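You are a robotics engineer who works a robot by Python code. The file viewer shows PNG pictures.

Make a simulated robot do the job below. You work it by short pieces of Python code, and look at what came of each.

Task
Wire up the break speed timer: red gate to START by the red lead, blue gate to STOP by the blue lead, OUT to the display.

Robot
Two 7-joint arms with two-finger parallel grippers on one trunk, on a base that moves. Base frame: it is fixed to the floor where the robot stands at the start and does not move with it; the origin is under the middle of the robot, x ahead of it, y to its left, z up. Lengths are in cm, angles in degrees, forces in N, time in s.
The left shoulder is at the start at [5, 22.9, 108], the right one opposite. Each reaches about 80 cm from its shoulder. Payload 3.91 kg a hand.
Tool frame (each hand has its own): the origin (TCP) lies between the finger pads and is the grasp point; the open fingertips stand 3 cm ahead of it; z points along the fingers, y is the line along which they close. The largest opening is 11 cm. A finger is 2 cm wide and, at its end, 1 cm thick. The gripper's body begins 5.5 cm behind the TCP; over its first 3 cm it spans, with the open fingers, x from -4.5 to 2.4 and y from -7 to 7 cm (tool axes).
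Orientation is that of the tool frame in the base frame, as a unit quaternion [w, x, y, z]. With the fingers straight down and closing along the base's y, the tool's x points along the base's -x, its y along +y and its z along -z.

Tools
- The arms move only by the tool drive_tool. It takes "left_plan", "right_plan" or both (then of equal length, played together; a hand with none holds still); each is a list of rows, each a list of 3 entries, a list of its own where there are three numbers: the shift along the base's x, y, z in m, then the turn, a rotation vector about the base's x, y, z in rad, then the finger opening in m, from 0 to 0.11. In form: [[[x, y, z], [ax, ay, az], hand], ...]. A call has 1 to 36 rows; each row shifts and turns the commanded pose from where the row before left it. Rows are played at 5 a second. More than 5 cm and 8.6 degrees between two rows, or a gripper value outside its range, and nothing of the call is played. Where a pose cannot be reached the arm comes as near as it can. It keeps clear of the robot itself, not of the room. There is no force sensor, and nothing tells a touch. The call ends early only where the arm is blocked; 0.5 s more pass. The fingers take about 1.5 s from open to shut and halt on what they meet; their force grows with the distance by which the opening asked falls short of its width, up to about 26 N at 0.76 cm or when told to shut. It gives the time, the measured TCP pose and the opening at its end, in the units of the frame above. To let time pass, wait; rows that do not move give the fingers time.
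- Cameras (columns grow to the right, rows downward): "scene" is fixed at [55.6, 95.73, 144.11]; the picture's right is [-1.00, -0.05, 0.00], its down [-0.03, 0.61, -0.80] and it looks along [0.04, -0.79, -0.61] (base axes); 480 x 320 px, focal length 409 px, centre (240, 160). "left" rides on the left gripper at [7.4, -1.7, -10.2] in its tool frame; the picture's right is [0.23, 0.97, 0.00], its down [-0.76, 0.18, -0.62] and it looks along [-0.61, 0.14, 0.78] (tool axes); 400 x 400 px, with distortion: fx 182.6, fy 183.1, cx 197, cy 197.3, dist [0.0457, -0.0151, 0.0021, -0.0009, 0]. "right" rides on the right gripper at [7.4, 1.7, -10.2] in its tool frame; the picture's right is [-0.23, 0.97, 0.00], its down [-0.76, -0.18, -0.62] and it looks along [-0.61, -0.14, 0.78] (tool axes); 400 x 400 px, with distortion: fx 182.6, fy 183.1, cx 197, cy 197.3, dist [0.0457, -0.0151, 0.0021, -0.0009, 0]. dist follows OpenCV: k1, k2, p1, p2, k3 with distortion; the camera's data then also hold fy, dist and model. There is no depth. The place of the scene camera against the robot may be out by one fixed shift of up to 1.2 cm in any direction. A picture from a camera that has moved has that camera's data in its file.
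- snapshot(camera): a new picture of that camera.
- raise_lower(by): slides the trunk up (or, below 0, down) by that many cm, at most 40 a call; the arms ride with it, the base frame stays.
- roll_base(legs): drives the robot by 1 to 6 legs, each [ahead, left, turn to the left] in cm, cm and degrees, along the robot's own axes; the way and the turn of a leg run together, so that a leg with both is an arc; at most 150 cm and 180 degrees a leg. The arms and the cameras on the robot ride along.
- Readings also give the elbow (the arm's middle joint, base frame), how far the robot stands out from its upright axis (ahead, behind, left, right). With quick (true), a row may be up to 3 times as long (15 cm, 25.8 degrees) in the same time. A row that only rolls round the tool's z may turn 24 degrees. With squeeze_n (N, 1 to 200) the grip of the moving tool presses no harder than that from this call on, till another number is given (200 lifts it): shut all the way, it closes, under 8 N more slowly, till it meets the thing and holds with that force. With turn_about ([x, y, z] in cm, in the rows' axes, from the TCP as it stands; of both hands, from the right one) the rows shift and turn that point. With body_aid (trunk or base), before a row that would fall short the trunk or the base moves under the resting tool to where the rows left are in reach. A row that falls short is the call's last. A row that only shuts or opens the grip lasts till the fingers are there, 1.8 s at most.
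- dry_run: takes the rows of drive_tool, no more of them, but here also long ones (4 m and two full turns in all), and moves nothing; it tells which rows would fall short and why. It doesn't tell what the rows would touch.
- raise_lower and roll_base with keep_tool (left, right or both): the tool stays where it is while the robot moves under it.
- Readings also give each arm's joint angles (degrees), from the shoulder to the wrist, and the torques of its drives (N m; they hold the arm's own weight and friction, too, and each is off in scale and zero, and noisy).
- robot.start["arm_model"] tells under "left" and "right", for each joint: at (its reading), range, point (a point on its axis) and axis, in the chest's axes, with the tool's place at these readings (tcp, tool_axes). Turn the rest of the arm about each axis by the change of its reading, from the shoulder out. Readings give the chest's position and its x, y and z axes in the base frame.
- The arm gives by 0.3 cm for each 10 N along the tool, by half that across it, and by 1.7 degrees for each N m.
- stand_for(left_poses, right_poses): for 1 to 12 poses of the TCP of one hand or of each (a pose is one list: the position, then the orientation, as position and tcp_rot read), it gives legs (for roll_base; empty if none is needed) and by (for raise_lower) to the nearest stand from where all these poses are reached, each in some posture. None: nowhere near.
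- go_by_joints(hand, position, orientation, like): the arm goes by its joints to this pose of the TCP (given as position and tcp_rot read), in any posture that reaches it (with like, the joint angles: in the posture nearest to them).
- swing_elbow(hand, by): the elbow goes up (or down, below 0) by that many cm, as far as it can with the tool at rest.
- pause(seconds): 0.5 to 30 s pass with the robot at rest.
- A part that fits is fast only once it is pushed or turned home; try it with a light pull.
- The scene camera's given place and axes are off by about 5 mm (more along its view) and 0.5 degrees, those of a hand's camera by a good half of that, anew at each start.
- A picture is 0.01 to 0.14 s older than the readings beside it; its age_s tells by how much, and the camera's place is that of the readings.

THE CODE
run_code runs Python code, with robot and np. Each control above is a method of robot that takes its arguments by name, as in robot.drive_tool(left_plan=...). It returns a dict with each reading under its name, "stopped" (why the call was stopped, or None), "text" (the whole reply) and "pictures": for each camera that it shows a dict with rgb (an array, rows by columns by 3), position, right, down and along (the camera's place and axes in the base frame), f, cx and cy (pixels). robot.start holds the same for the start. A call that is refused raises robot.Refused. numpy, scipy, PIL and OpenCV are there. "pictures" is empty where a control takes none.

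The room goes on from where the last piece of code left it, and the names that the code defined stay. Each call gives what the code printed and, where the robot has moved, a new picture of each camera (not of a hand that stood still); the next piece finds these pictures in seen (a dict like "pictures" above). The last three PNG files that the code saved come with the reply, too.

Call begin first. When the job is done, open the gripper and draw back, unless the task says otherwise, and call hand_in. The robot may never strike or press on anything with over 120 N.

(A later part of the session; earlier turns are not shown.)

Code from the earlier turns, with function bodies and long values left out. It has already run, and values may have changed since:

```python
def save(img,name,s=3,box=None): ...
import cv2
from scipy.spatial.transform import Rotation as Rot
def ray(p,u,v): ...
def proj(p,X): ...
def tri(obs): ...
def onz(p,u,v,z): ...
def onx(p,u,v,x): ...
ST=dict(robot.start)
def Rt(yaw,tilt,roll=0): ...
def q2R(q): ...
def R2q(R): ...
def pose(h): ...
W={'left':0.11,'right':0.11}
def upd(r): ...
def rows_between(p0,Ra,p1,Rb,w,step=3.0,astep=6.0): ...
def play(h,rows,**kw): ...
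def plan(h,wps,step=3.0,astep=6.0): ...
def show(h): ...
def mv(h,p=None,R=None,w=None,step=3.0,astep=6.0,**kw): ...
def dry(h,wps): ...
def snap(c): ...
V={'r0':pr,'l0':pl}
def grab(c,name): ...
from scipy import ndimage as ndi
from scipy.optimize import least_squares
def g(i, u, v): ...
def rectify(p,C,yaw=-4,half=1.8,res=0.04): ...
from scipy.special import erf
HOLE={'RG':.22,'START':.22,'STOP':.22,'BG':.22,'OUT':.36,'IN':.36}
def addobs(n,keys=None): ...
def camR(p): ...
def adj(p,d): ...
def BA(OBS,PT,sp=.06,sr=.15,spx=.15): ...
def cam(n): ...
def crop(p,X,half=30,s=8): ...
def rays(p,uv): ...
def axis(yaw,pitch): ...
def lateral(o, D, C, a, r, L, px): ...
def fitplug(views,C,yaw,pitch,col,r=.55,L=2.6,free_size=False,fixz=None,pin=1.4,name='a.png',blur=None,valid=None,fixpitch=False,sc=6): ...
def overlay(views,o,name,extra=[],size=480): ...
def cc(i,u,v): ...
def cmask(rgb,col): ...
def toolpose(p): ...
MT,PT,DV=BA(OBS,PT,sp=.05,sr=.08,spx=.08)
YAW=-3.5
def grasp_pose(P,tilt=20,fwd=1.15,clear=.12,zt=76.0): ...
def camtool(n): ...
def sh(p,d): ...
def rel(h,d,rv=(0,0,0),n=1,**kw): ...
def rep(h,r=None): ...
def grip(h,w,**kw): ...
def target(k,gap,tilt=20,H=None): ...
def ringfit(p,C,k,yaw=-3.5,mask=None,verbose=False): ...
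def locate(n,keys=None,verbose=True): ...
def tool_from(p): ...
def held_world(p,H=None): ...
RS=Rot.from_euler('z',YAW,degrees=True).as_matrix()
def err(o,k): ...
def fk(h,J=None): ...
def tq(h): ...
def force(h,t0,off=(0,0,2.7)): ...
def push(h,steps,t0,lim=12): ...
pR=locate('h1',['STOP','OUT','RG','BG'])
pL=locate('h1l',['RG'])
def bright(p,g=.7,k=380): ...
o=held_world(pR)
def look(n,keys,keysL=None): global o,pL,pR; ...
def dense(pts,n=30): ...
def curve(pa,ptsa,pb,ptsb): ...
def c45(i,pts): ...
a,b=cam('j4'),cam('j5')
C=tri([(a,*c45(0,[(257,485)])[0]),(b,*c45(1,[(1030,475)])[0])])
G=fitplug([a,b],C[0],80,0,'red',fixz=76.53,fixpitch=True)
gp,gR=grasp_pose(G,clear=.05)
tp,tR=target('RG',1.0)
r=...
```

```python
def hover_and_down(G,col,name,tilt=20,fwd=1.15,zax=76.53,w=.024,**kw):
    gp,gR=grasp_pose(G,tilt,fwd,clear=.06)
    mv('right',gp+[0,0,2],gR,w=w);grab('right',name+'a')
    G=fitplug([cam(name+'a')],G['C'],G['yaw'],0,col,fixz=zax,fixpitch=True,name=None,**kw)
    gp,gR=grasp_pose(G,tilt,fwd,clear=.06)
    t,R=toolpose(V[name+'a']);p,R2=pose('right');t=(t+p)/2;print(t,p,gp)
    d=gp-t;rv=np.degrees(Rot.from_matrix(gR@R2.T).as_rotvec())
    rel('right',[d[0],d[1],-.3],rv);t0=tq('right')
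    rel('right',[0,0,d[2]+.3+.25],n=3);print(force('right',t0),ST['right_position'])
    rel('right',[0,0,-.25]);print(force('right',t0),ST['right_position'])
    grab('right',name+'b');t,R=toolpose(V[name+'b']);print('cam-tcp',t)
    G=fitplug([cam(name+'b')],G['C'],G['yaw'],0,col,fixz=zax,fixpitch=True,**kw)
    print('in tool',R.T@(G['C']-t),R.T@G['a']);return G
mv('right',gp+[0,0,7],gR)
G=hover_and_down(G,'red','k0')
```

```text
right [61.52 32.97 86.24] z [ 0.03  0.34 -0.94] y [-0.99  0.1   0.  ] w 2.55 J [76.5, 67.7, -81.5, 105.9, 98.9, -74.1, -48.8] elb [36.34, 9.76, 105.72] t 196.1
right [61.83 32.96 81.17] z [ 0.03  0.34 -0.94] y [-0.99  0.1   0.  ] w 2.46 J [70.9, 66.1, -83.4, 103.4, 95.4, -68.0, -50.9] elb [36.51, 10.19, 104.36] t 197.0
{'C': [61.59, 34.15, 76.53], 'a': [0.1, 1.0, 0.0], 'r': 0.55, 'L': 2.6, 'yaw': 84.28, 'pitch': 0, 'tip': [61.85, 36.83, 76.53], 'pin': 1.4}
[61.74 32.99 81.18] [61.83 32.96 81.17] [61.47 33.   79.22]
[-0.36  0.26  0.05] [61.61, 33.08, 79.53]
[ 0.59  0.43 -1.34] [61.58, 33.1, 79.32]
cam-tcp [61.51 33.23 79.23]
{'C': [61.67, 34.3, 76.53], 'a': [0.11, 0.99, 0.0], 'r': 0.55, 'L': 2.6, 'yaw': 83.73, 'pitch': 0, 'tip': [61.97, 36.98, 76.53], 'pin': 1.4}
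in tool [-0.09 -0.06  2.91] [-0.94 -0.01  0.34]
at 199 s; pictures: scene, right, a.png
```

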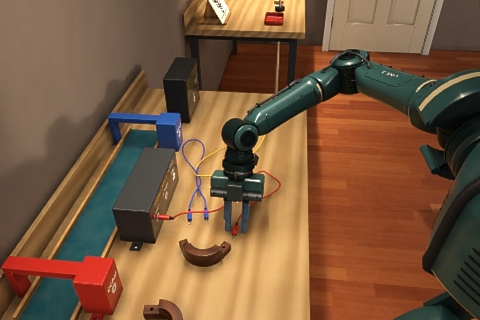

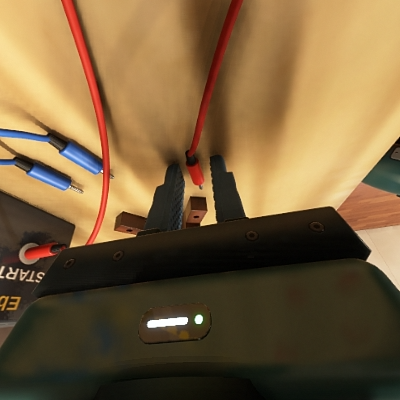

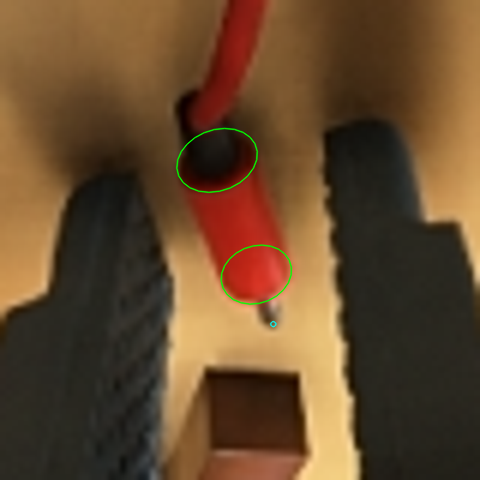

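```python
t0=tq('right');rel('right',[0,0,-.1]);print(force('right',t0),ST['right_position'])
grab('right','k1');print(toolpose(V['k1'])[0])
def inhand(n,col,plane,C0,tilt=20,**kw):
    # fit in a frame in which the tool stands at the origin with yaw 0 and this tilt
    p=camtool(n);R=Rt(0,tilt);p['position']=R@p['position']
    for k in('right','down','along'):p[k]=R@p[k]
    G=fitplug([p],np.array([C0,0,-plane]),0,0,col,fixz=-plane,fixpitch=True,name=None,**kw)
    return dict(C=R.T@G['C']*[1,0,1]+[0,.1,0],a=R.T@np.array([1.,0,0]),L=G['L'],r=G['r'],pin=G['pin'])
print(inhand('g2','red',2.5,1.0))
HELD=inhand('k1','red',2.52,1.0,pin=1.35);print(HELD)
grip('right',0.0,squeeze_n=8);grip('right',0.0,squeeze_n=200)
grab('right','k2')
rel('right',[0,0,6],n=6);grab('right','k3')
save(np.hstack([V[n]['rgb'][135:205,165:235] for n in('g5','k1','k2','k3')]),'b.png',6)
```

```text
[-0.77 -0.28  1.19] [61.59, 33.12, 79.08]
[61.48 33.21 79.13]
{'C': [1.02, -0.04, -2.5], 'a': [1.0, -0.0, 0.0], 'r': 0.55, 'L': 2.6, 'yaw': -0.12, 'pitch': 0, 'tip': [3.72, -0.05, -2.5], 'pin': 1.4}
{'C': array([-0.11,  0.1 ,  2.7 ]), 'a': array([-0.94,  0.  ,  0.34]), 'L': 2.6, 'r': 0.55, 'pin': 1.4}
{'C': [0.91, -0.04, -2.52], 'a': [1.0, -0.0, 0.0], 'r': 0.55, 'L': 2.6, 'yaw': -0.25, 'pitch': 0, 'tip': [3.56, -0.06, -2.52], 'pin': 1.35}
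{'C': array([0.  , 0.1 , 2.68]), 'a': array([-0.94,  0.  ,  0.34]), 'L': 2.6, 'r': 0.55, 'pin': 1.35}
[61.59 33.13 79.09]  [ 8.23  1.17  6.18  1.33  0.16  0.35 -0.07] 0.99
[61.59 33.13 79.09]  [ 8.08  1.34  6.33  1.47  0.2   0.37 -0.08] 0.98
at 204 s; pictures: scene, right, b.png
```

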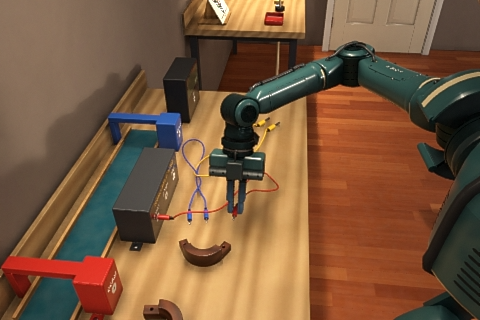

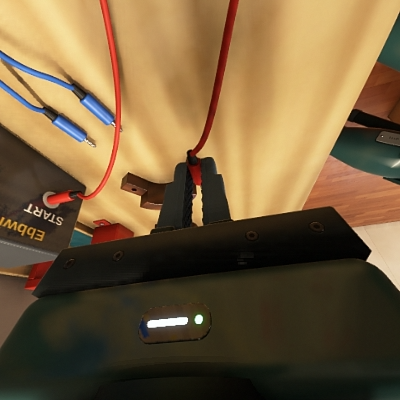

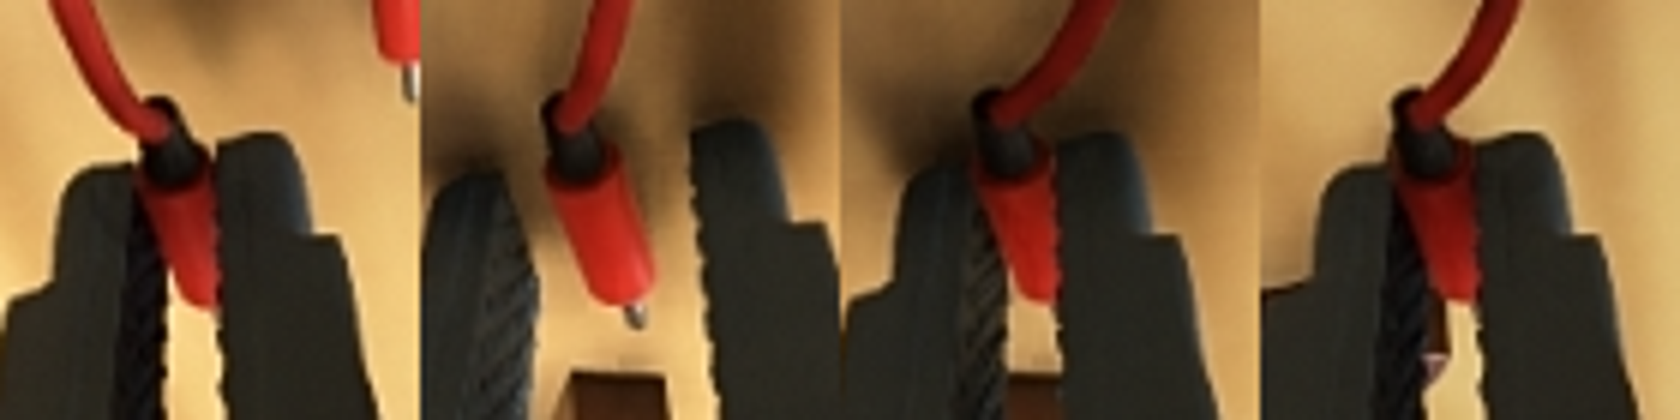

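```python
def gm(i,u,v): return (cam('c%d'%i),u/1.4-400*(i%3)-.5,v/1.4-240*(i//3)-.5)
print('clamp2 near end',onz(*gm(2,1436,166),76),onz(*gm(2,1455,163),76),onz(*gm(1,950,99),76), 'far',onz(*gm(2,1558,72),76))
tp,tR=target('RG',1.0);print(tp)
wps=[([62,36,94],Rt(75,20)),([66,46,97],Rt(35,20)),([73,53,94],tR),(tp+[0,0,5],tR)]
r=dry('right',wps+[(tp,tR)])
play('right',plan('right',wps,1.2,3));upd(robot.pause(seconds=1));show('right')
grab('right','k4');s=grab('scene','s11');save(s['rgb'],'a.png',4,(60,120,330,320))
```

```text
clamp2 near end [78.64 54.46 76.  ] [78.9  56.54 76.  ] [78.9 55.3 76. ] far [72.03 64.56 76.  ]
[77.98 53.11 83.11]
every row is in reach
right [77.94 53.02 88.11] z [ 0.35 -0.03 -0.94] y [ 0.06  1.   -0.01] w 0.98 J [86.4, 18.3, -88.5, 74.3, 68.7, -79.5, 61.2] elb [52.74, 29.92, 106.22] t 214.4
at 214 s; pictures: scene, right, a.png
```

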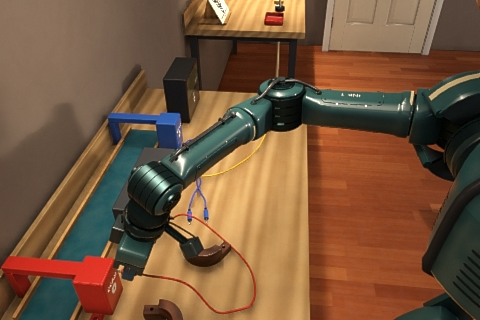

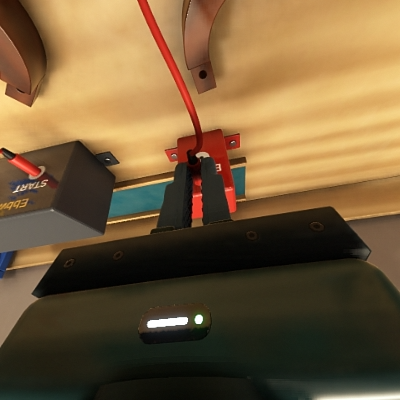

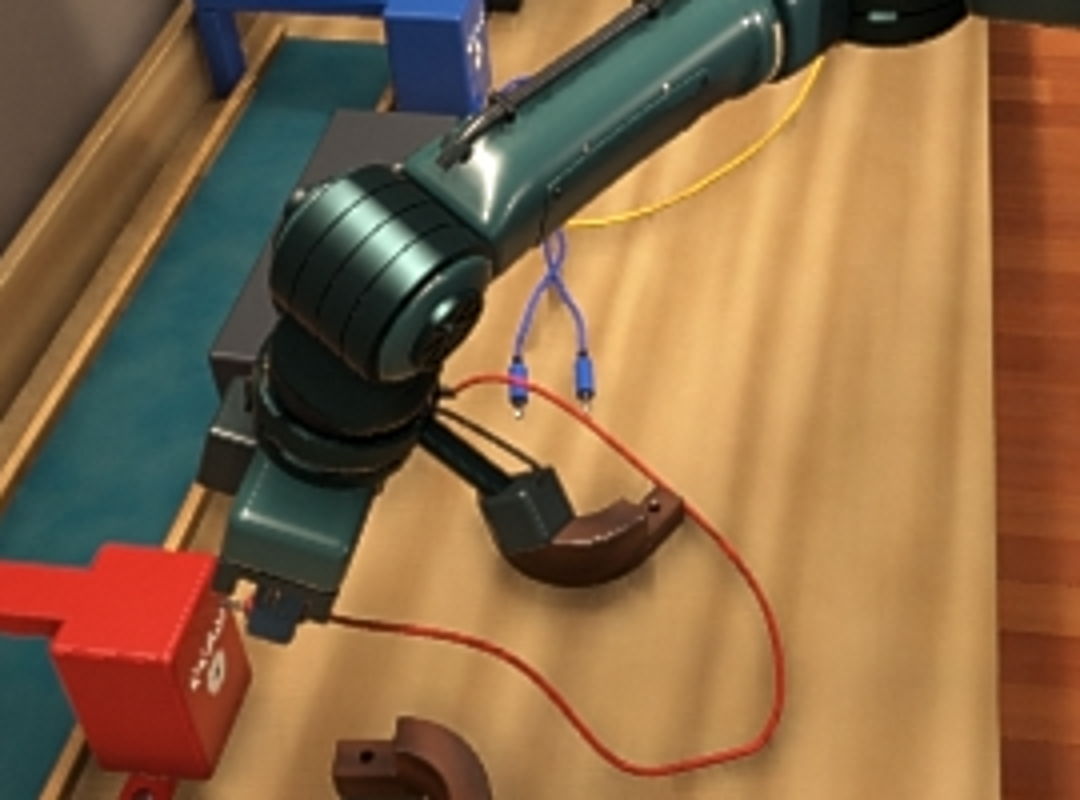

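```python
print('ear',tri([(cam('k4'),202,74),gm(2,1445,160),gm(1,958,88)]))
KEY='RG'
rel('right',[0,0,-2.5],n=2);grab('right','k5')
mv('right',tp,tR,step=1.0)
lw=[([70,76,97],Rt(-70,38)),([75.5,69,89],Rt(-70,40))]
r=dry('left',lw)
play('left',plan('left',lw,2,5));show('left')
def occl(n):
    I=V[n]['rgb'].astype(int);m=(I[...,1]<120)
    m[:135]=False
    return ndi.binary_dilation(m,iterations=1)
OCC=occl('g5')
def partial_ring(p,k,occ,C=None):
    C=PT[k].copy() if C is None else C
    t,X,uv=rectify(p,C,YAW);val=cv2.remap(occ.astype(np.float32),uv[...,0],uv[...,1],cv2.INTER_LINEAR)<.05
    I=t[...,1].astype(float) if k!='BG' else t[...,0].astype(float)
    s=np.arange(-1.8,1.8+1e-6,0.04);A,B=np.meshgrid(s,s);m=val&(np.hypot(A,B)<1.3)
    def f(q):
        r=np.hypot(A[m]-q[0],B[m]-q[1]);o=.5*(1-erf((r-.95)/.08));h=.5*(1-erf((r-HOLE[k]-.02)/.08))
        return q[2]+(q[3]-q[2])*(o-h)-I[m]
    r=least_squares(f,[0,0,40,160],loss='soft_l1',f_scale=10);q=r.x;a=np.radians(YAW)
    P=C+q[0]*np.array([np.sin(a),-np.cos(a),0])+q[1]*np.array([0,0,-1.])
    print('partial',k,'offset(left,up)',-q[:2],'rms',np.sqrt(np.mean(r.fun**2)).round(1),m.sum(),q[2:]);return P
# check on START, where the answer is known
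partial_ring(locate('h0',['STOP','OUT']),'START',OCC)
d=look('k6',['START','STOP'])
P=partial_ring(pR,'RG',OCC)
```

```text
ear (array([75.74, 55.04, 77.92]), [0.24, 0.25, 0.23])
right [77.98 53.2  83.07] z [ 0.34 -0.02 -0.94] y [0.06 1.   0.  ] w 0.98 J [81.4, 17.6, -89.7, 72.4, 65.6, -75.2, 61.5] elb [52.72, 30.33, 103.59] t 216.3
every row is in reach
left [75.69 68.88 89.13] z [ 0.22 -0.6  -0.77] y [ 0.94  0.34 -0.  ] w 11.01 J [66.5, 32.3, -60.3, 81.5, 87.0, -67.7, -30.2] elb [48.43, 98.64, 97.86] t 219.2
h0 [('STOP', [-0.01, -0.13, 0.19]), ('OUT', [-0.01, -0.14, 0.19])]
  corr [ 0.09 -0.15  0.05  0.09  0.09  0.02] res [ 0.02 -0.19  0.13 -0.03]
partial START offset(left,up) [-0.01  0.02] rms 5.6 763 [ 31.48 131.89]
k6 []
k6l []
RG tip rel (depth,left,up) [-1.05 -0.08 -0.03] yaw/pitch [-0.15 -0.05]
partial RG offset(left,up) [-0.07  0.05] rms 4.3 678 [ 19.35 132.7 ]
at 219 s; pictures: scene, right, left, a.png
```

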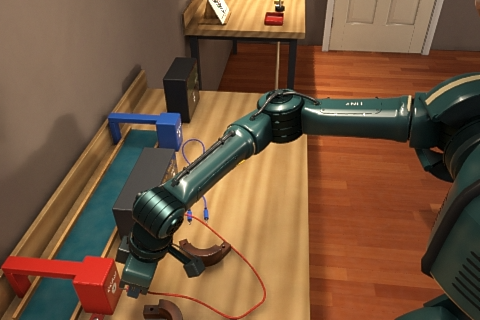

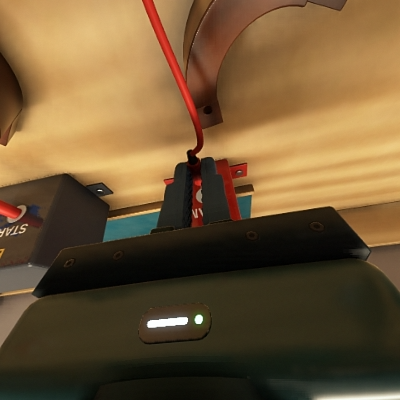

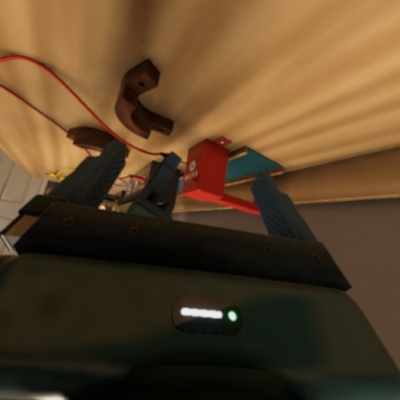

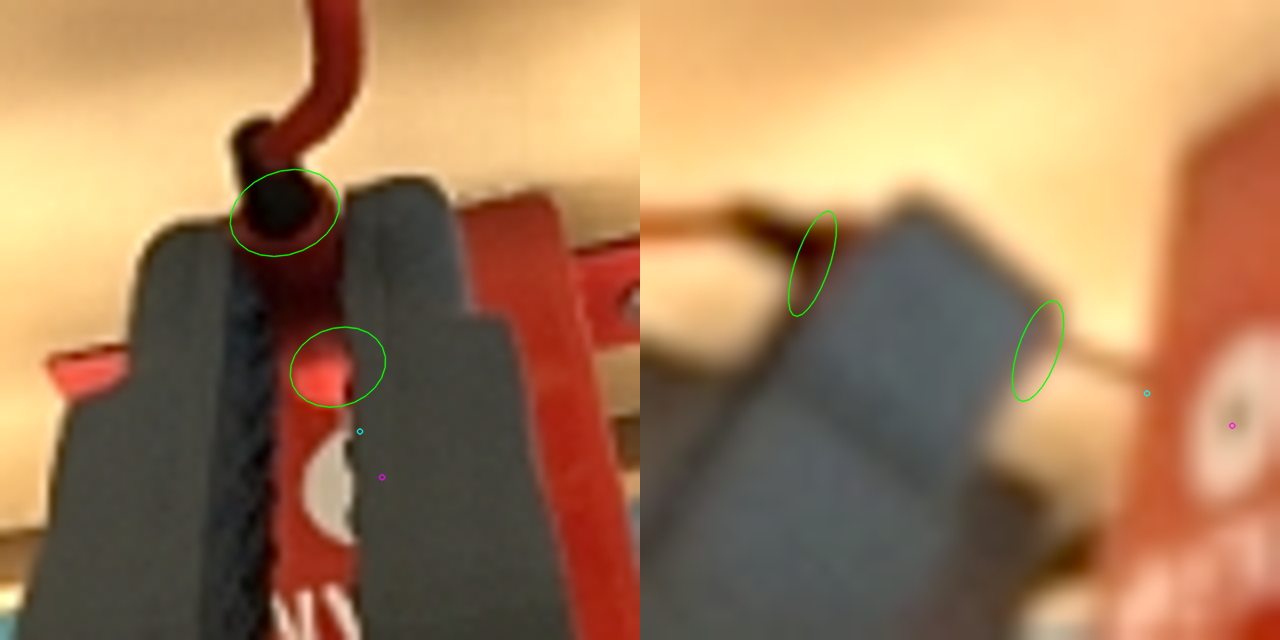

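```python
rel('right',RS@[.4,0,.06]);t0=tq('right')
push('right',[.25,.2,.2,.2,.2],t0,7)
def look(n,keys,keysL=None,left=True):
    global pR,pL,o
    grab('right',n);pR=locate(n,keys);vs=[bright(pR,.8,300)]
    if left: grab('left',n+'l');pL=locate(n+'l',keysL);vs.append(bright(pL))
    o=held_world(pR);d=err(o,KEY);overlay(vs,o,'a.png',[PT[KEY]],size=640);return d
look('k7',['STOP'],['STOP'])
```

```text
step 0.25 pos [-3.9  -0.1   2.54] fk [-4.01 -0.16  2.56] F [ 0.16  0.11 -0.67]
step 0.2 pos [-3.9  -0.08  2.59] fk [-3.82 -0.07  2.6 ] F [ 0.06 -0.02 -0.25]
step 0.2 pos [-3.57 -0.08  2.66] fk [-3.62 -0.05  2.54] F [ 0.35 -0.02 -0.76]
step 0.2 pos [-3.44 -0.04  2.64] fk [-3.42 -0.1   2.52] F [ 0.3  -0.37 -0.4 ]
step 0.2 pos [-3.3  -0.05  2.55] fk [-3.31 -0.09  2.44] F [0.34 0.06 1.61]
k7 []
k7l []
RG tip rel (depth,left,up) [ 0.34 -0.03  0.04] yaw/pitch [-0.12 -0.31]
at 223 s; pictures: scene, right, a.png
```

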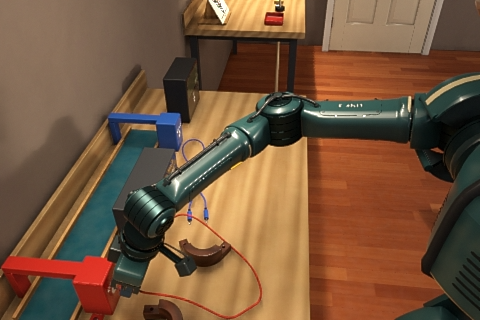

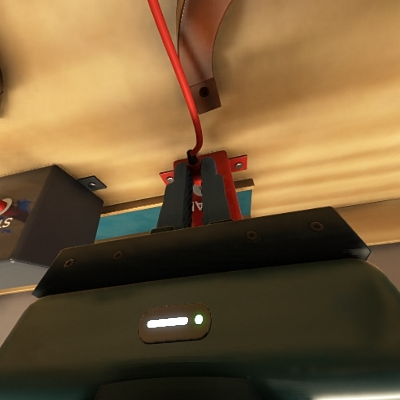

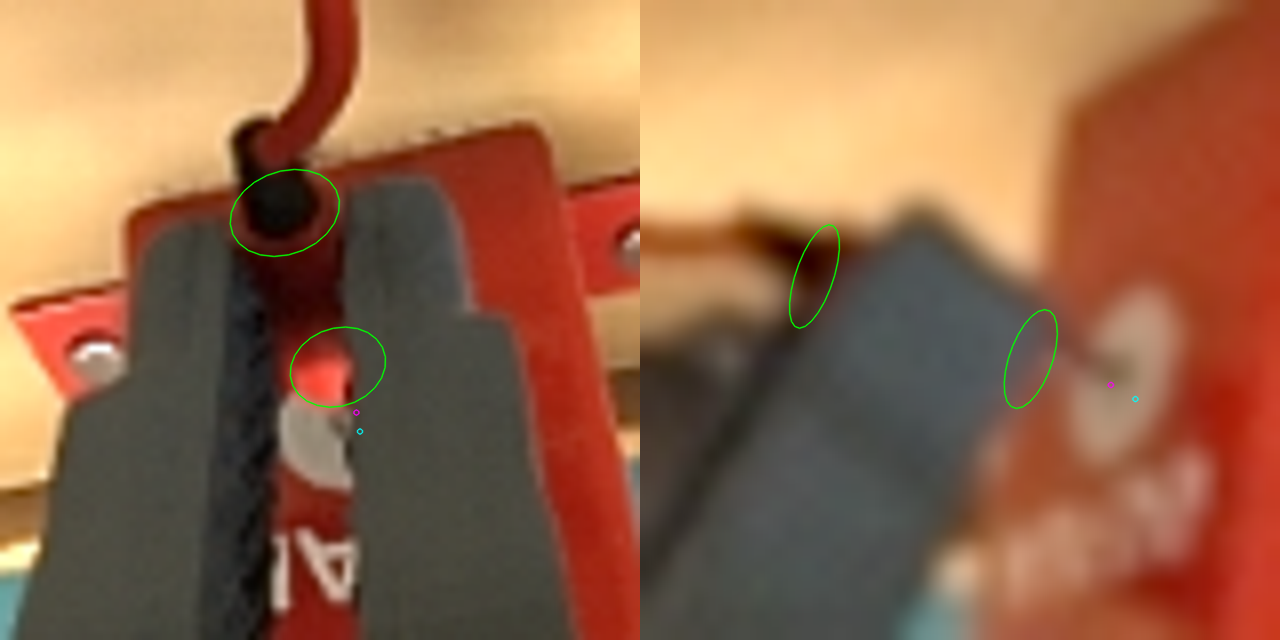

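```python
push('right',[.2]*7+[.15]*4,t0,17)
look('k8',['STOP'],['STOP'])
```

```text
step 0.2 pos [-3.02 -0.05  2.52] fk [-3.1  -0.07  2.48] F [3.69 0.39 1.21]
step 0.2 pos [-2.9  -0.01  2.51] fk [-2.93 -0.04  2.47] F [3.29 0.82 1.37]
step 0.2 pos [-2.69 -0.09  2.56] fk [-2.75 -0.12  2.49] F [4.71 0.02 1.  ]
step 0.2 pos [-2.55 -0.14  2.58] fk [-2.7  -0.05  2.53] F [6.54 0.64 1.04]
step 0.2 pos [-2.5  -0.06  2.74] fk [-2.47 -0.16  2.65] F [8.64 0.99 1.33]
step 0.2 pos [-2.27 -0.1   2.59] fk [-2.2  -0.28  2.55] F [9.81 0.19 0.38]
step 0.2 pos [-2.1  -0.18  2.55] fk [-2.01 -0.19  2.58] F [9.02 0.43 0.89]
step 0.15 pos [-2.09 -0.17  2.56] fk [-1.99 -0.27  2.58] F [11.65  0.8   0.75]
step 0.15 pos [-2.09 -0.17  2.57] fk [-2.13 -0.06  2.7 ] F [13.75  1.18  0.97]
step 0.15 pos [-2.07 -0.17  2.58] fk [-2.12 -0.07  2.69] F [18.51  1.63 -0.24]
limit
k8 []
k8l []
RG tip rel (depth,left,up) [ 1.4  -0.02 -0.  ] yaw/pitch [-0.22 -1.3 ]
at 228 s; pictures: scene, right, a.png
```

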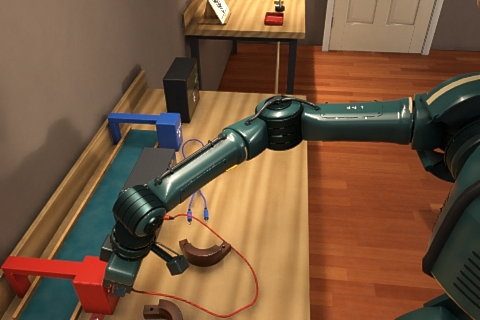

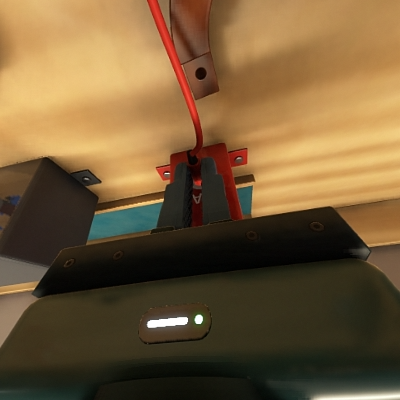

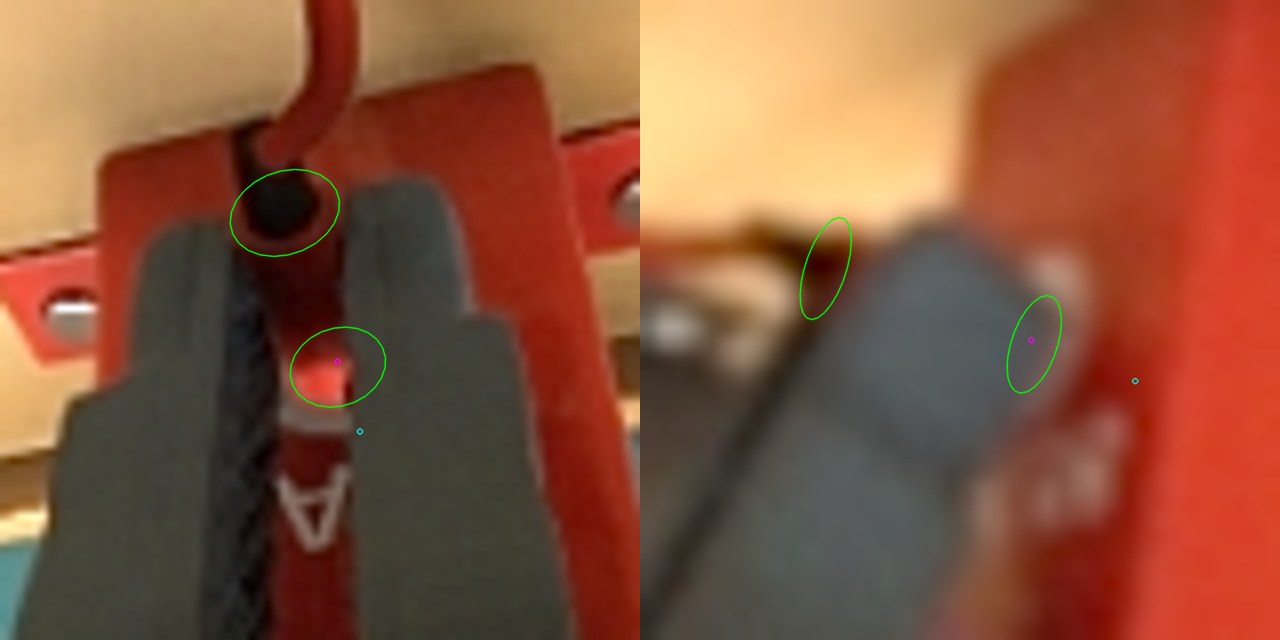

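```python
push('right',[-.4,-.3,-.15,-.1,.3,.3,-.45],t0,30)
grip('right',.03)
grab('right','k9')
rel('right',[-1,0,3],n=2);grab('right','k10');grab('left','k10l')
rel('right',[-2,0,8],n=3);show('right')
def seated(k,L=2.6,r=.54): return dict(C=PT[k]-axis(YAW,0)*L/2,a=axis(YAW,0),r=r,L=L,pin=1.35,tip=PT[k])
overlay([bright(cam(n),.8,300) for n in('k9','k10','k10l')],seated('RG'),'a.png')
```

```text
step -0.4 pos [-2.09 -0.16  2.55] fk [-2.05  0.03  2.68] F [11.12  2.05 -1.34]
step -0.3 pos [-2.11 -0.17  2.53] fk [-2.05 -0.01  2.48] F [3.88 0.2  0.93]
step -0.15 pos [-2.12 -0.18  2.52] fk [-2.05 -0.06  2.49] F [ 1.   -0.22  1.64]
step -0.1 pos [-2.13 -0.18  2.52] fk [-2.06 -0.03  2.51] F [-1.26 -0.57  1.79]
step 0.3 pos [-2.12 -0.18  2.53] fk [-2.07 -0.05  2.46] F [ 1.95 -0.41  1.76]
step 0.3 pos [-2.1  -0.17  2.55] fk [-2.09 -0.11  2.55] F [8.52 0.8  1.64]
step -0.45 pos [-2.12 -0.18  2.53] fk [-2.06 -0.04  2.62] F [2.05 0.1  1.21]
[80.46 53.03 83.25]  [12.67 -0.55  5.6   1.09 -0.31  0.4  -0.08] 2.97
right [77.44 52.94 94.25] z [ 0.34 -0.02 -0.94] y [0.06 1.   0.  ] w 2.97 J [92.9, 18.8, -86.6, 75.3, 74.5, -84.8, 60.2] elb [52.91, 29.42, 109.52] t 233.8
at 234 s; pictures: scene, right, a.png
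```

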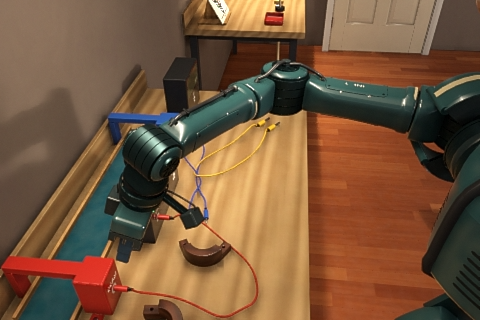

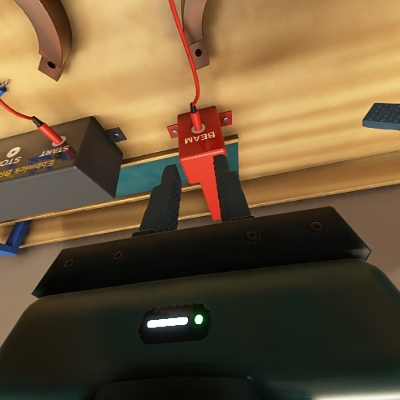

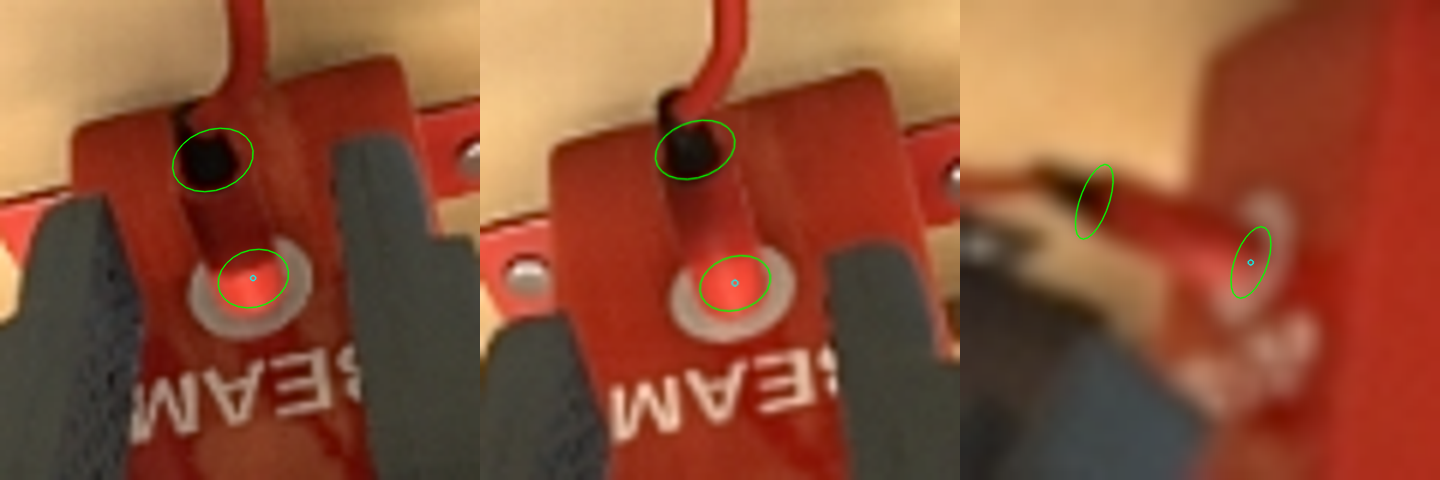

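```python
lw=[([72,74,98],Rt(-65,35)),([60,94,104],Rt(-40,25))];rw=[([64,42,100],Rt(0,15))]
dry('left',lw);dry('right',rw)
play('left',plan('left',lw));play('right',plan('right',rw))
r=upd(robot.roll_base(legs=[[-2,-33,0]]));print(r['robot x, y, heading'],r['stands out']);show('right');show('left')
grab('right','m0')
rw=[([70,10,93],Rt(0,10))];dry('right',rw);play('right',plan('right',rw));grab('right','m1')
rw=[([70,10,92],Rt(80,5))];dry('right',rw);play('right',plan('right',rw));grab('right','m2');show('right')
save(V['m1']['rgb'],'a.png',4,(0,20,400,240));save(V['m2']['rgb'],'b.png',4,(0,20,400,240))
```

```text
every row is in reach
every row is in reach
[15.73, 27.56, 0.0] [48.8, 29.5, 59.5, 50.7]
right [62.02  9.   99.89] z [ 0.27 -0.   -0.96] y [ 0.01  1.   -0.  ] w 2.97 J [97.1, 47.3, -79.4, 111.4, 86.5, -96.3, 63.6] elb [43.15, -16.72, 111.17] t 242.3
left [ 57.99  60.96 104.02] z [ 0.33 -0.27 -0.91] y [0.64 0.77 0.  ] w 11.01 J [76.1, 77.7, -48.6, 113.2, 100.3, -91.5, -2.9] elb [29.24, 80.62, 107.33] t 242.3
every row is in reach
every row is in reach
right [69.96 10.09 91.89] z [ 0.02  0.08 -1.  ] y [-0.98  0.18 -0.  ] w 2.97 J [88.5, 35.0, -82.9, 81.1, 90.4, -92.0, -33.8] elb [47.28, -11.29, 107.61] t 246.9
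at 247 s; pictures: scene, right, left, a.png, b.png
```

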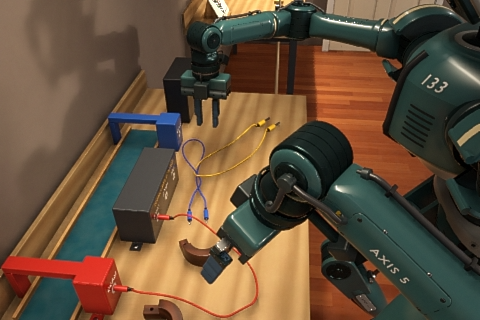

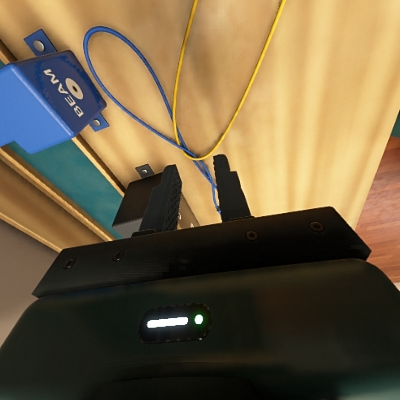

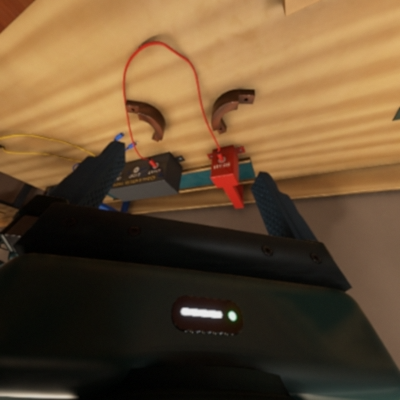

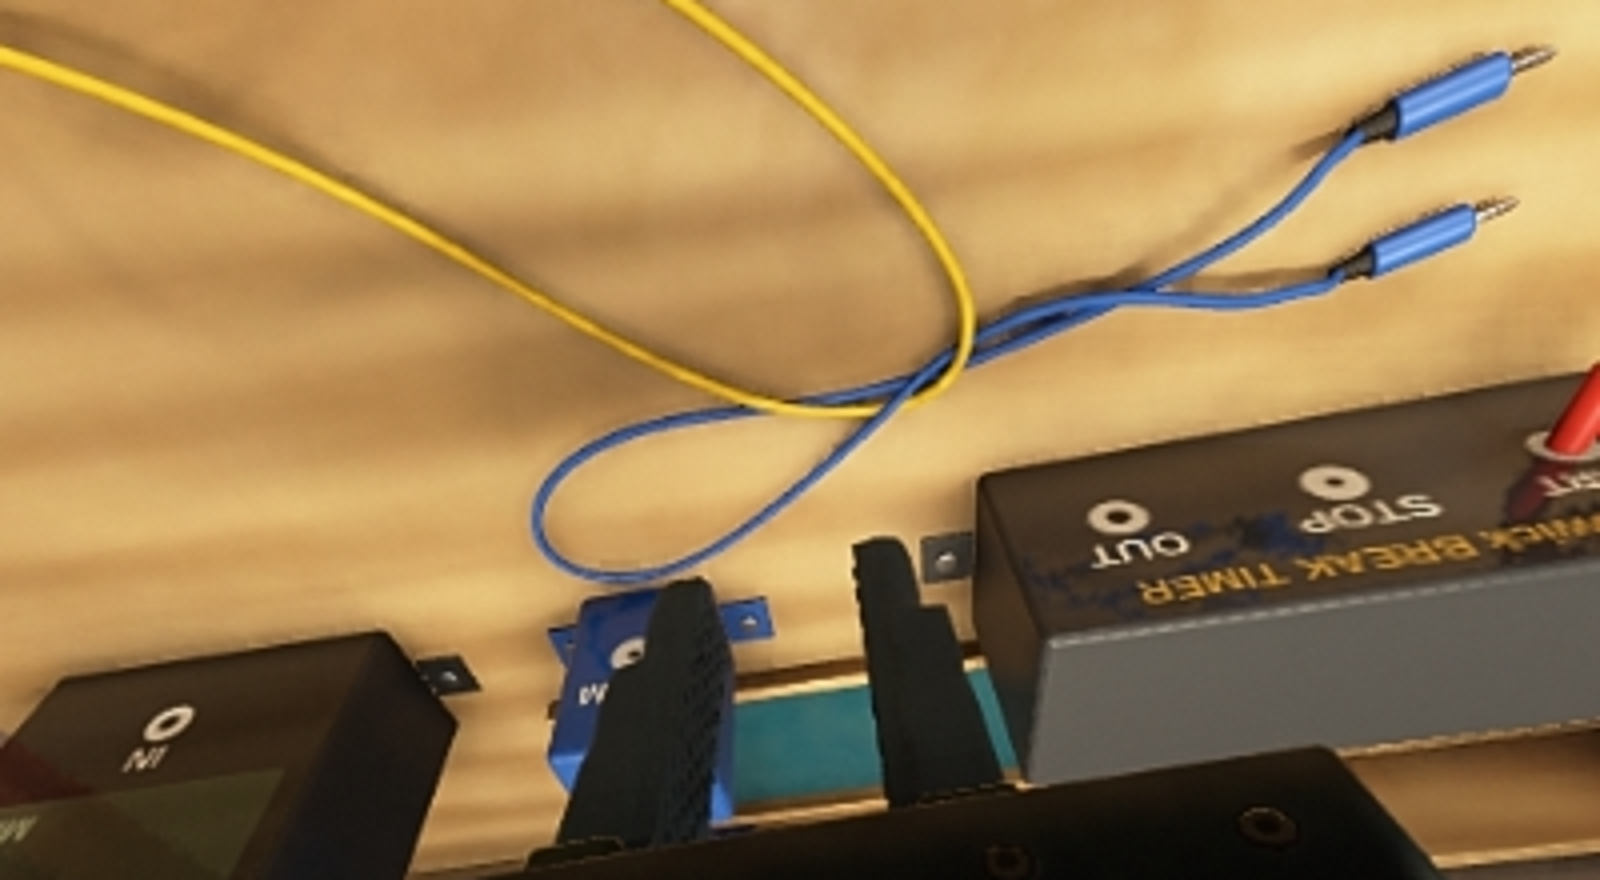

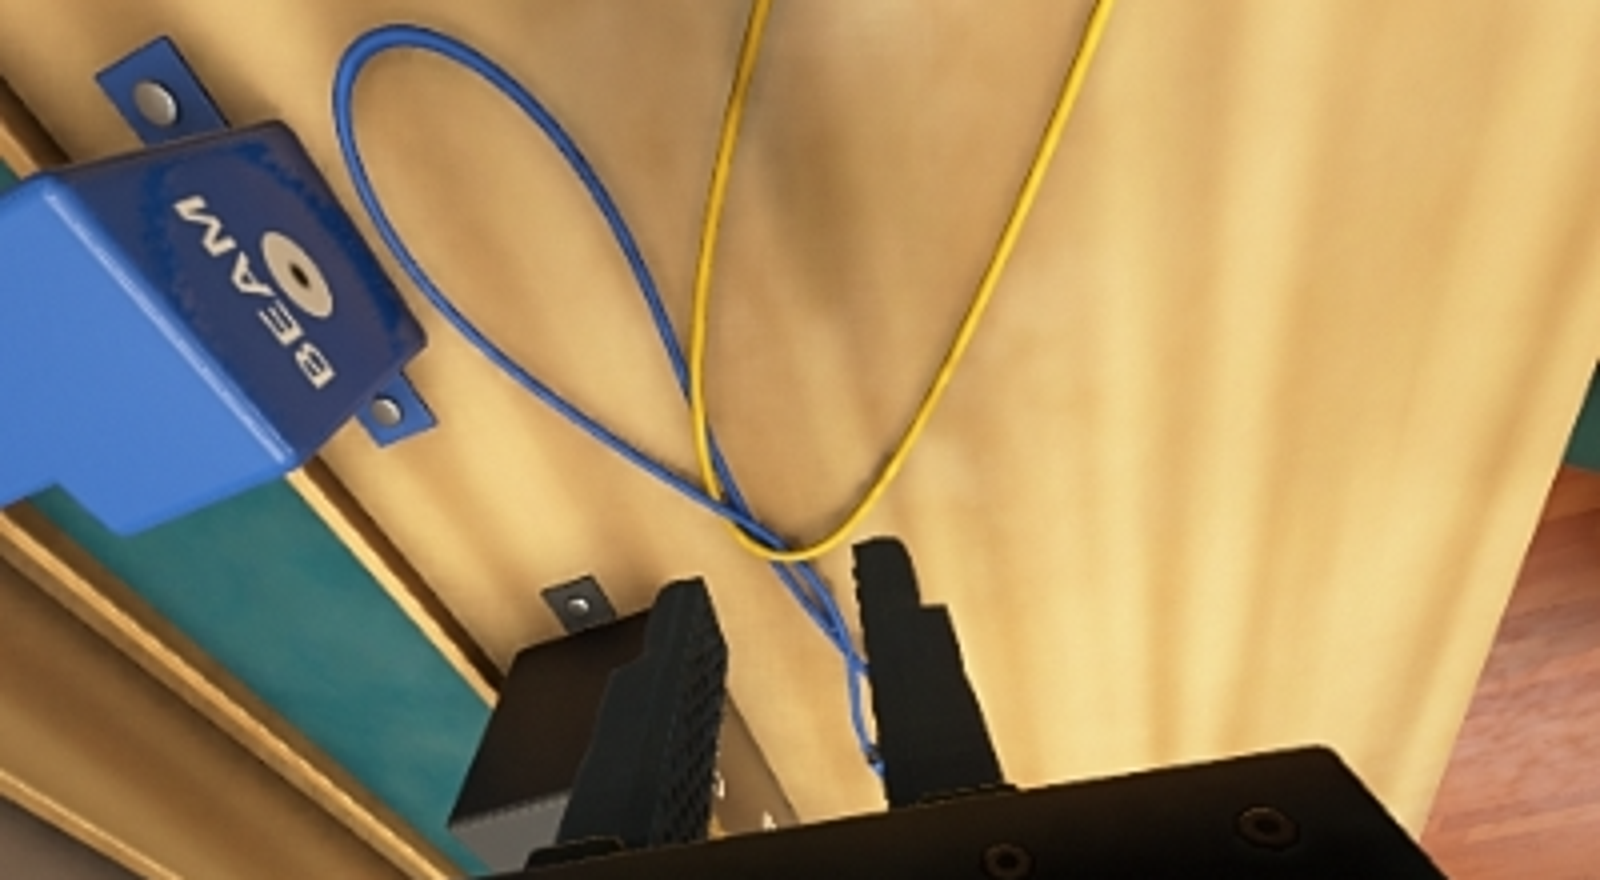

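```python
def c4(pts): return np.array(pts,float)/4+[0,20]-.5
a,b=cam('m1'),cam('m2')
LB=curve(a,c4([(900,400),(850,448),(800,490),(750,530),(700,558)]),b,c4([(770,540),(720,507),(650,465),(570,412),(490,352),(420,280),(365,195)]))
print('B1 strand',[onz(b,*u,76.25) for u in c4([(560,140),(640,265),(690,395)])])
print('timer top corner',tri([(a,*c4([(1050,642)])[0]),(b,*c4([(450,822)])[0])]),'base',onz(a,*c4([(982,476)])[0],76))
print('gate base',onz(b,*c4([(427,345)])[0],76),onz(b,*c4([(280,120)])[0],76),'top',onx(b,*c4([(292,465)])[0],79.65),onx(b,*c4([(48,178)])[0],79.35))
print('disp base',onz(a,*c4([(385,632)])[0],76),onz(a,*c4([(62,680)])[0],76))
print('disp top',onx(cam('r0') if False else adj(V['r0'],MT['right']),590/3,487/3,78.7))
```

```text
(224, 120) [192.  154.5] [71.96 13.89 79.67] [0.13, 0.13]
(212, 132) [192.  154.5] [71.14 12.05 83.2 ] [0.16, 0.16]
(200, 142) [192.  154.5] [70.49 10.64 85.84] [0.14, 0.14]
(187, 152) [162.   135.75] [73.06  8.69 83.26] [0.1, 0.1]
(174, 159) [126.67 111.  ] [76.55  5.88 79.23] [0.0, 0.0]
B1 strand [array([72.87,  2.23, 76.25]), array([72.43,  5.59, 76.25]), array([72.88,  9.51, 76.25])]
timer top corner (array([86.21, 18.82, 81.22]), [2.56, 2.56]) base [77.84 17.17 76.  ]
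gate base [79.96  4.89 76.  ] [79.55 -0.99 76.  ] top [79.65  4.7  85.39] [79.35 -0.88 85.17]
disp base [ 79.16 -10.19  76.  ] [ 78.08 -25.94  76.  ]
disp top [ 78.7  -10.03  91.04]
at 247 s; pictures: none, as the robot has not moved
```

```python
for z in(76.25,77):
    print(z)
    print(np.array([onz(a,*u,z) for u in c4([(900,400),(850,448),(800,490),(750,530),(700,558)])])[:,:2].round(1).tolist())
    print(np.array([onz(b,*u,z) for u in c4([(720,507),(650,465),(570,412),(490,352),(420,280)])])[:,:2].round(1).tolist())
print('timer top',onx(a,*c4([(1050,642)])[0],77.45))
print('yellow',[onz(b,*u,76.6)[:2] for u in c4([(700,330),(705,470),(740,535)])])
```

```text
76.25
[[73.8, 14.3], [75.2, 12.2], [76.5, 10.0], [77.8, 7.5], [78.6, 5.1]]
[[73.8, 13.6], [75.4, 11.1], [76.9, 8.4], [78.1, 5.8], [78.7, 3.4]]
77
[[73.4, 14.2], [74.8, 12.2], [76.0, 10.0], [77.3, 7.7], [78.1, 5.3]]
[[73.6, 13.2], [75.1, 10.8], [76.6, 8.2], [77.8, 5.7], [78.4, 3.3]]
timer top [77.45 17.04 86.12]
yellow [array([71.55,  7.8 ]), array([73.56, 11.92]), array([73.55, 14.76])]
at 247 s; pictures: none, as the robot has not moved
```

```python
W['right']=.022
Rb=Rt(117,-3)
wps=[([75,10,90],Rb),([76.7,8.9,85],Rb)]
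r=dry('right',wps+[([76.7,8.9,79.3],Rb),([76,8.5,82.5],Rb),([71,0,83],Rt(105,0)),([68,-11,83],Rt(85,0))])
play('right',plan('right',wps,2,5));show('right');grab('right','m3')
mv('right',[76.7,8.9,81.5],Rb,step=1);grab('right','m4');s=grab('scene','s12')
save(V['m4']['rgb'],'a.png',4,(50,20,350,240));save(s['rgb'],'b.png',6,(100,60,260,200))
```

```text
every row is in reach
right [76.67  8.97 84.98] z [ 0.02 -0.04 -1.  ] y [-0.89 -0.45 -0.  ] w 2.15 J [84.8, 22.4, -88.2, 56.3, 83.4, -87.5, -83.1] elb [49.97, -5.23, 105.43] t 249.6
right [76.8   8.85 81.61] z [ 0.02 -0.05 -1.  ] y [-0.89 -0.45  0.  ] w 2.15 J [81.6, 21.4, -88.7, 54.3, 81.4, -84.4, -83.7] elb [50.12, -4.58, 103.92] t 250.8
at 251 s; pictures: scene, right, a.png, b.png
```

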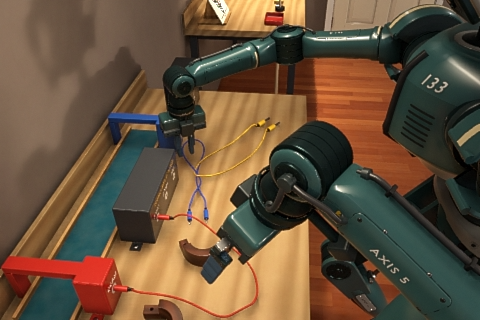

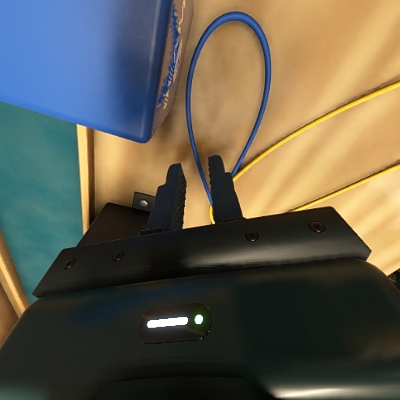

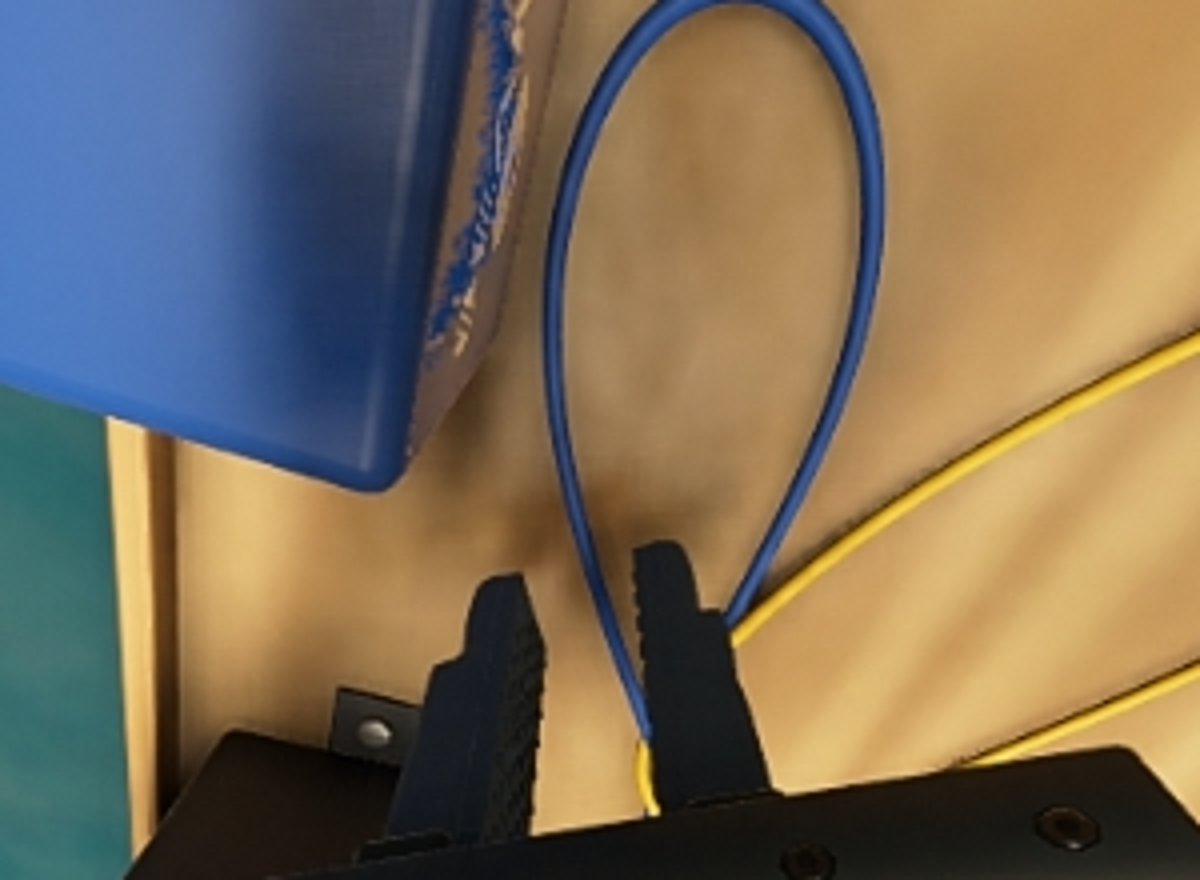

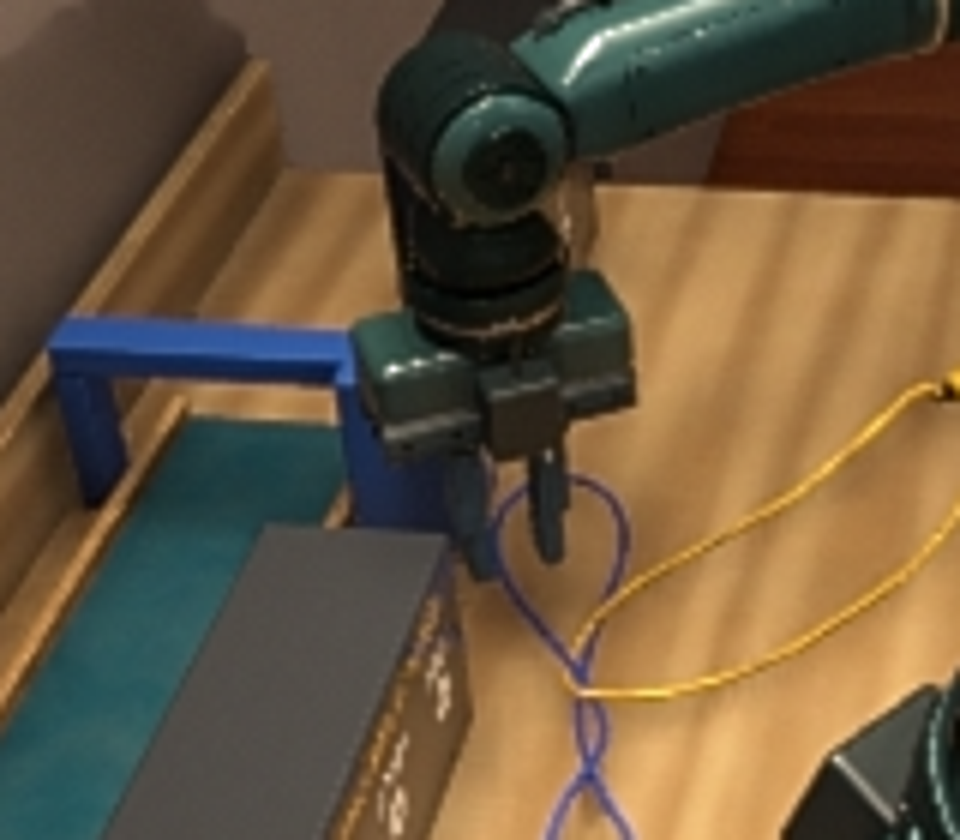

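```python
t0=tq('right')
rel('right',[-.1,0,-1.5],n=2);print(force('right',t0),ST['right_position'])
rel('right',[0,0,-.8],n=1);print(force('right',t0),ST['right_position'])
grip('right',0.0,squeeze_n=10)
if .2<ST['right_width']<.5:
    wps=[([76.3,8.5,82],Rb),([73.5,3,82.5],Rt(110,0))]
    play('right',plan('right',wps,.5,3));show('right');grab('right','m5');grab('scene','s13')
    wps=[([71,-3,82.5],Rt(100,0))]
    play('right',plan('right',wps,.5,3));show('right');grab('right','m6');grab('scene','s14')
    save(np.hstack([V[n]['rgb'][90:250,140:300] for n in('s13','s14')]),'a.png',5)
```

```text
[ 0.22  0.18 -0.2 ] [76.61, 8.73, 79.88]
[ 0.02 -0.14 -0.15] [76.7, 8.83, 79.28]
[76.71  8.85 79.28]  [13.34 -0.55  4.91  0.96 -0.13  0.19 -0.09] 0.33
right [73.35  3.05 82.49] z [ 0. -0. -1.] y [-0.94 -0.34 -0.  ] w 0.33 J [80.6, 34.8, -86.6, 67.5, 83.6, -85.3, -77.5] elb [47.22, -11.39, 103.85] t 258.6
right [70.9  -3.11 82.48] z [-0. -0. -1.] y [-0.98 -0.17  0.  ] w 0.33 J [80.7, 44.9, -87.5, 74.0, 84.8, -84.5, -71.0] elb [44.08, -15.83, 104.46] t 261.9
at 262 s; pictures: scene, right, a.png
```

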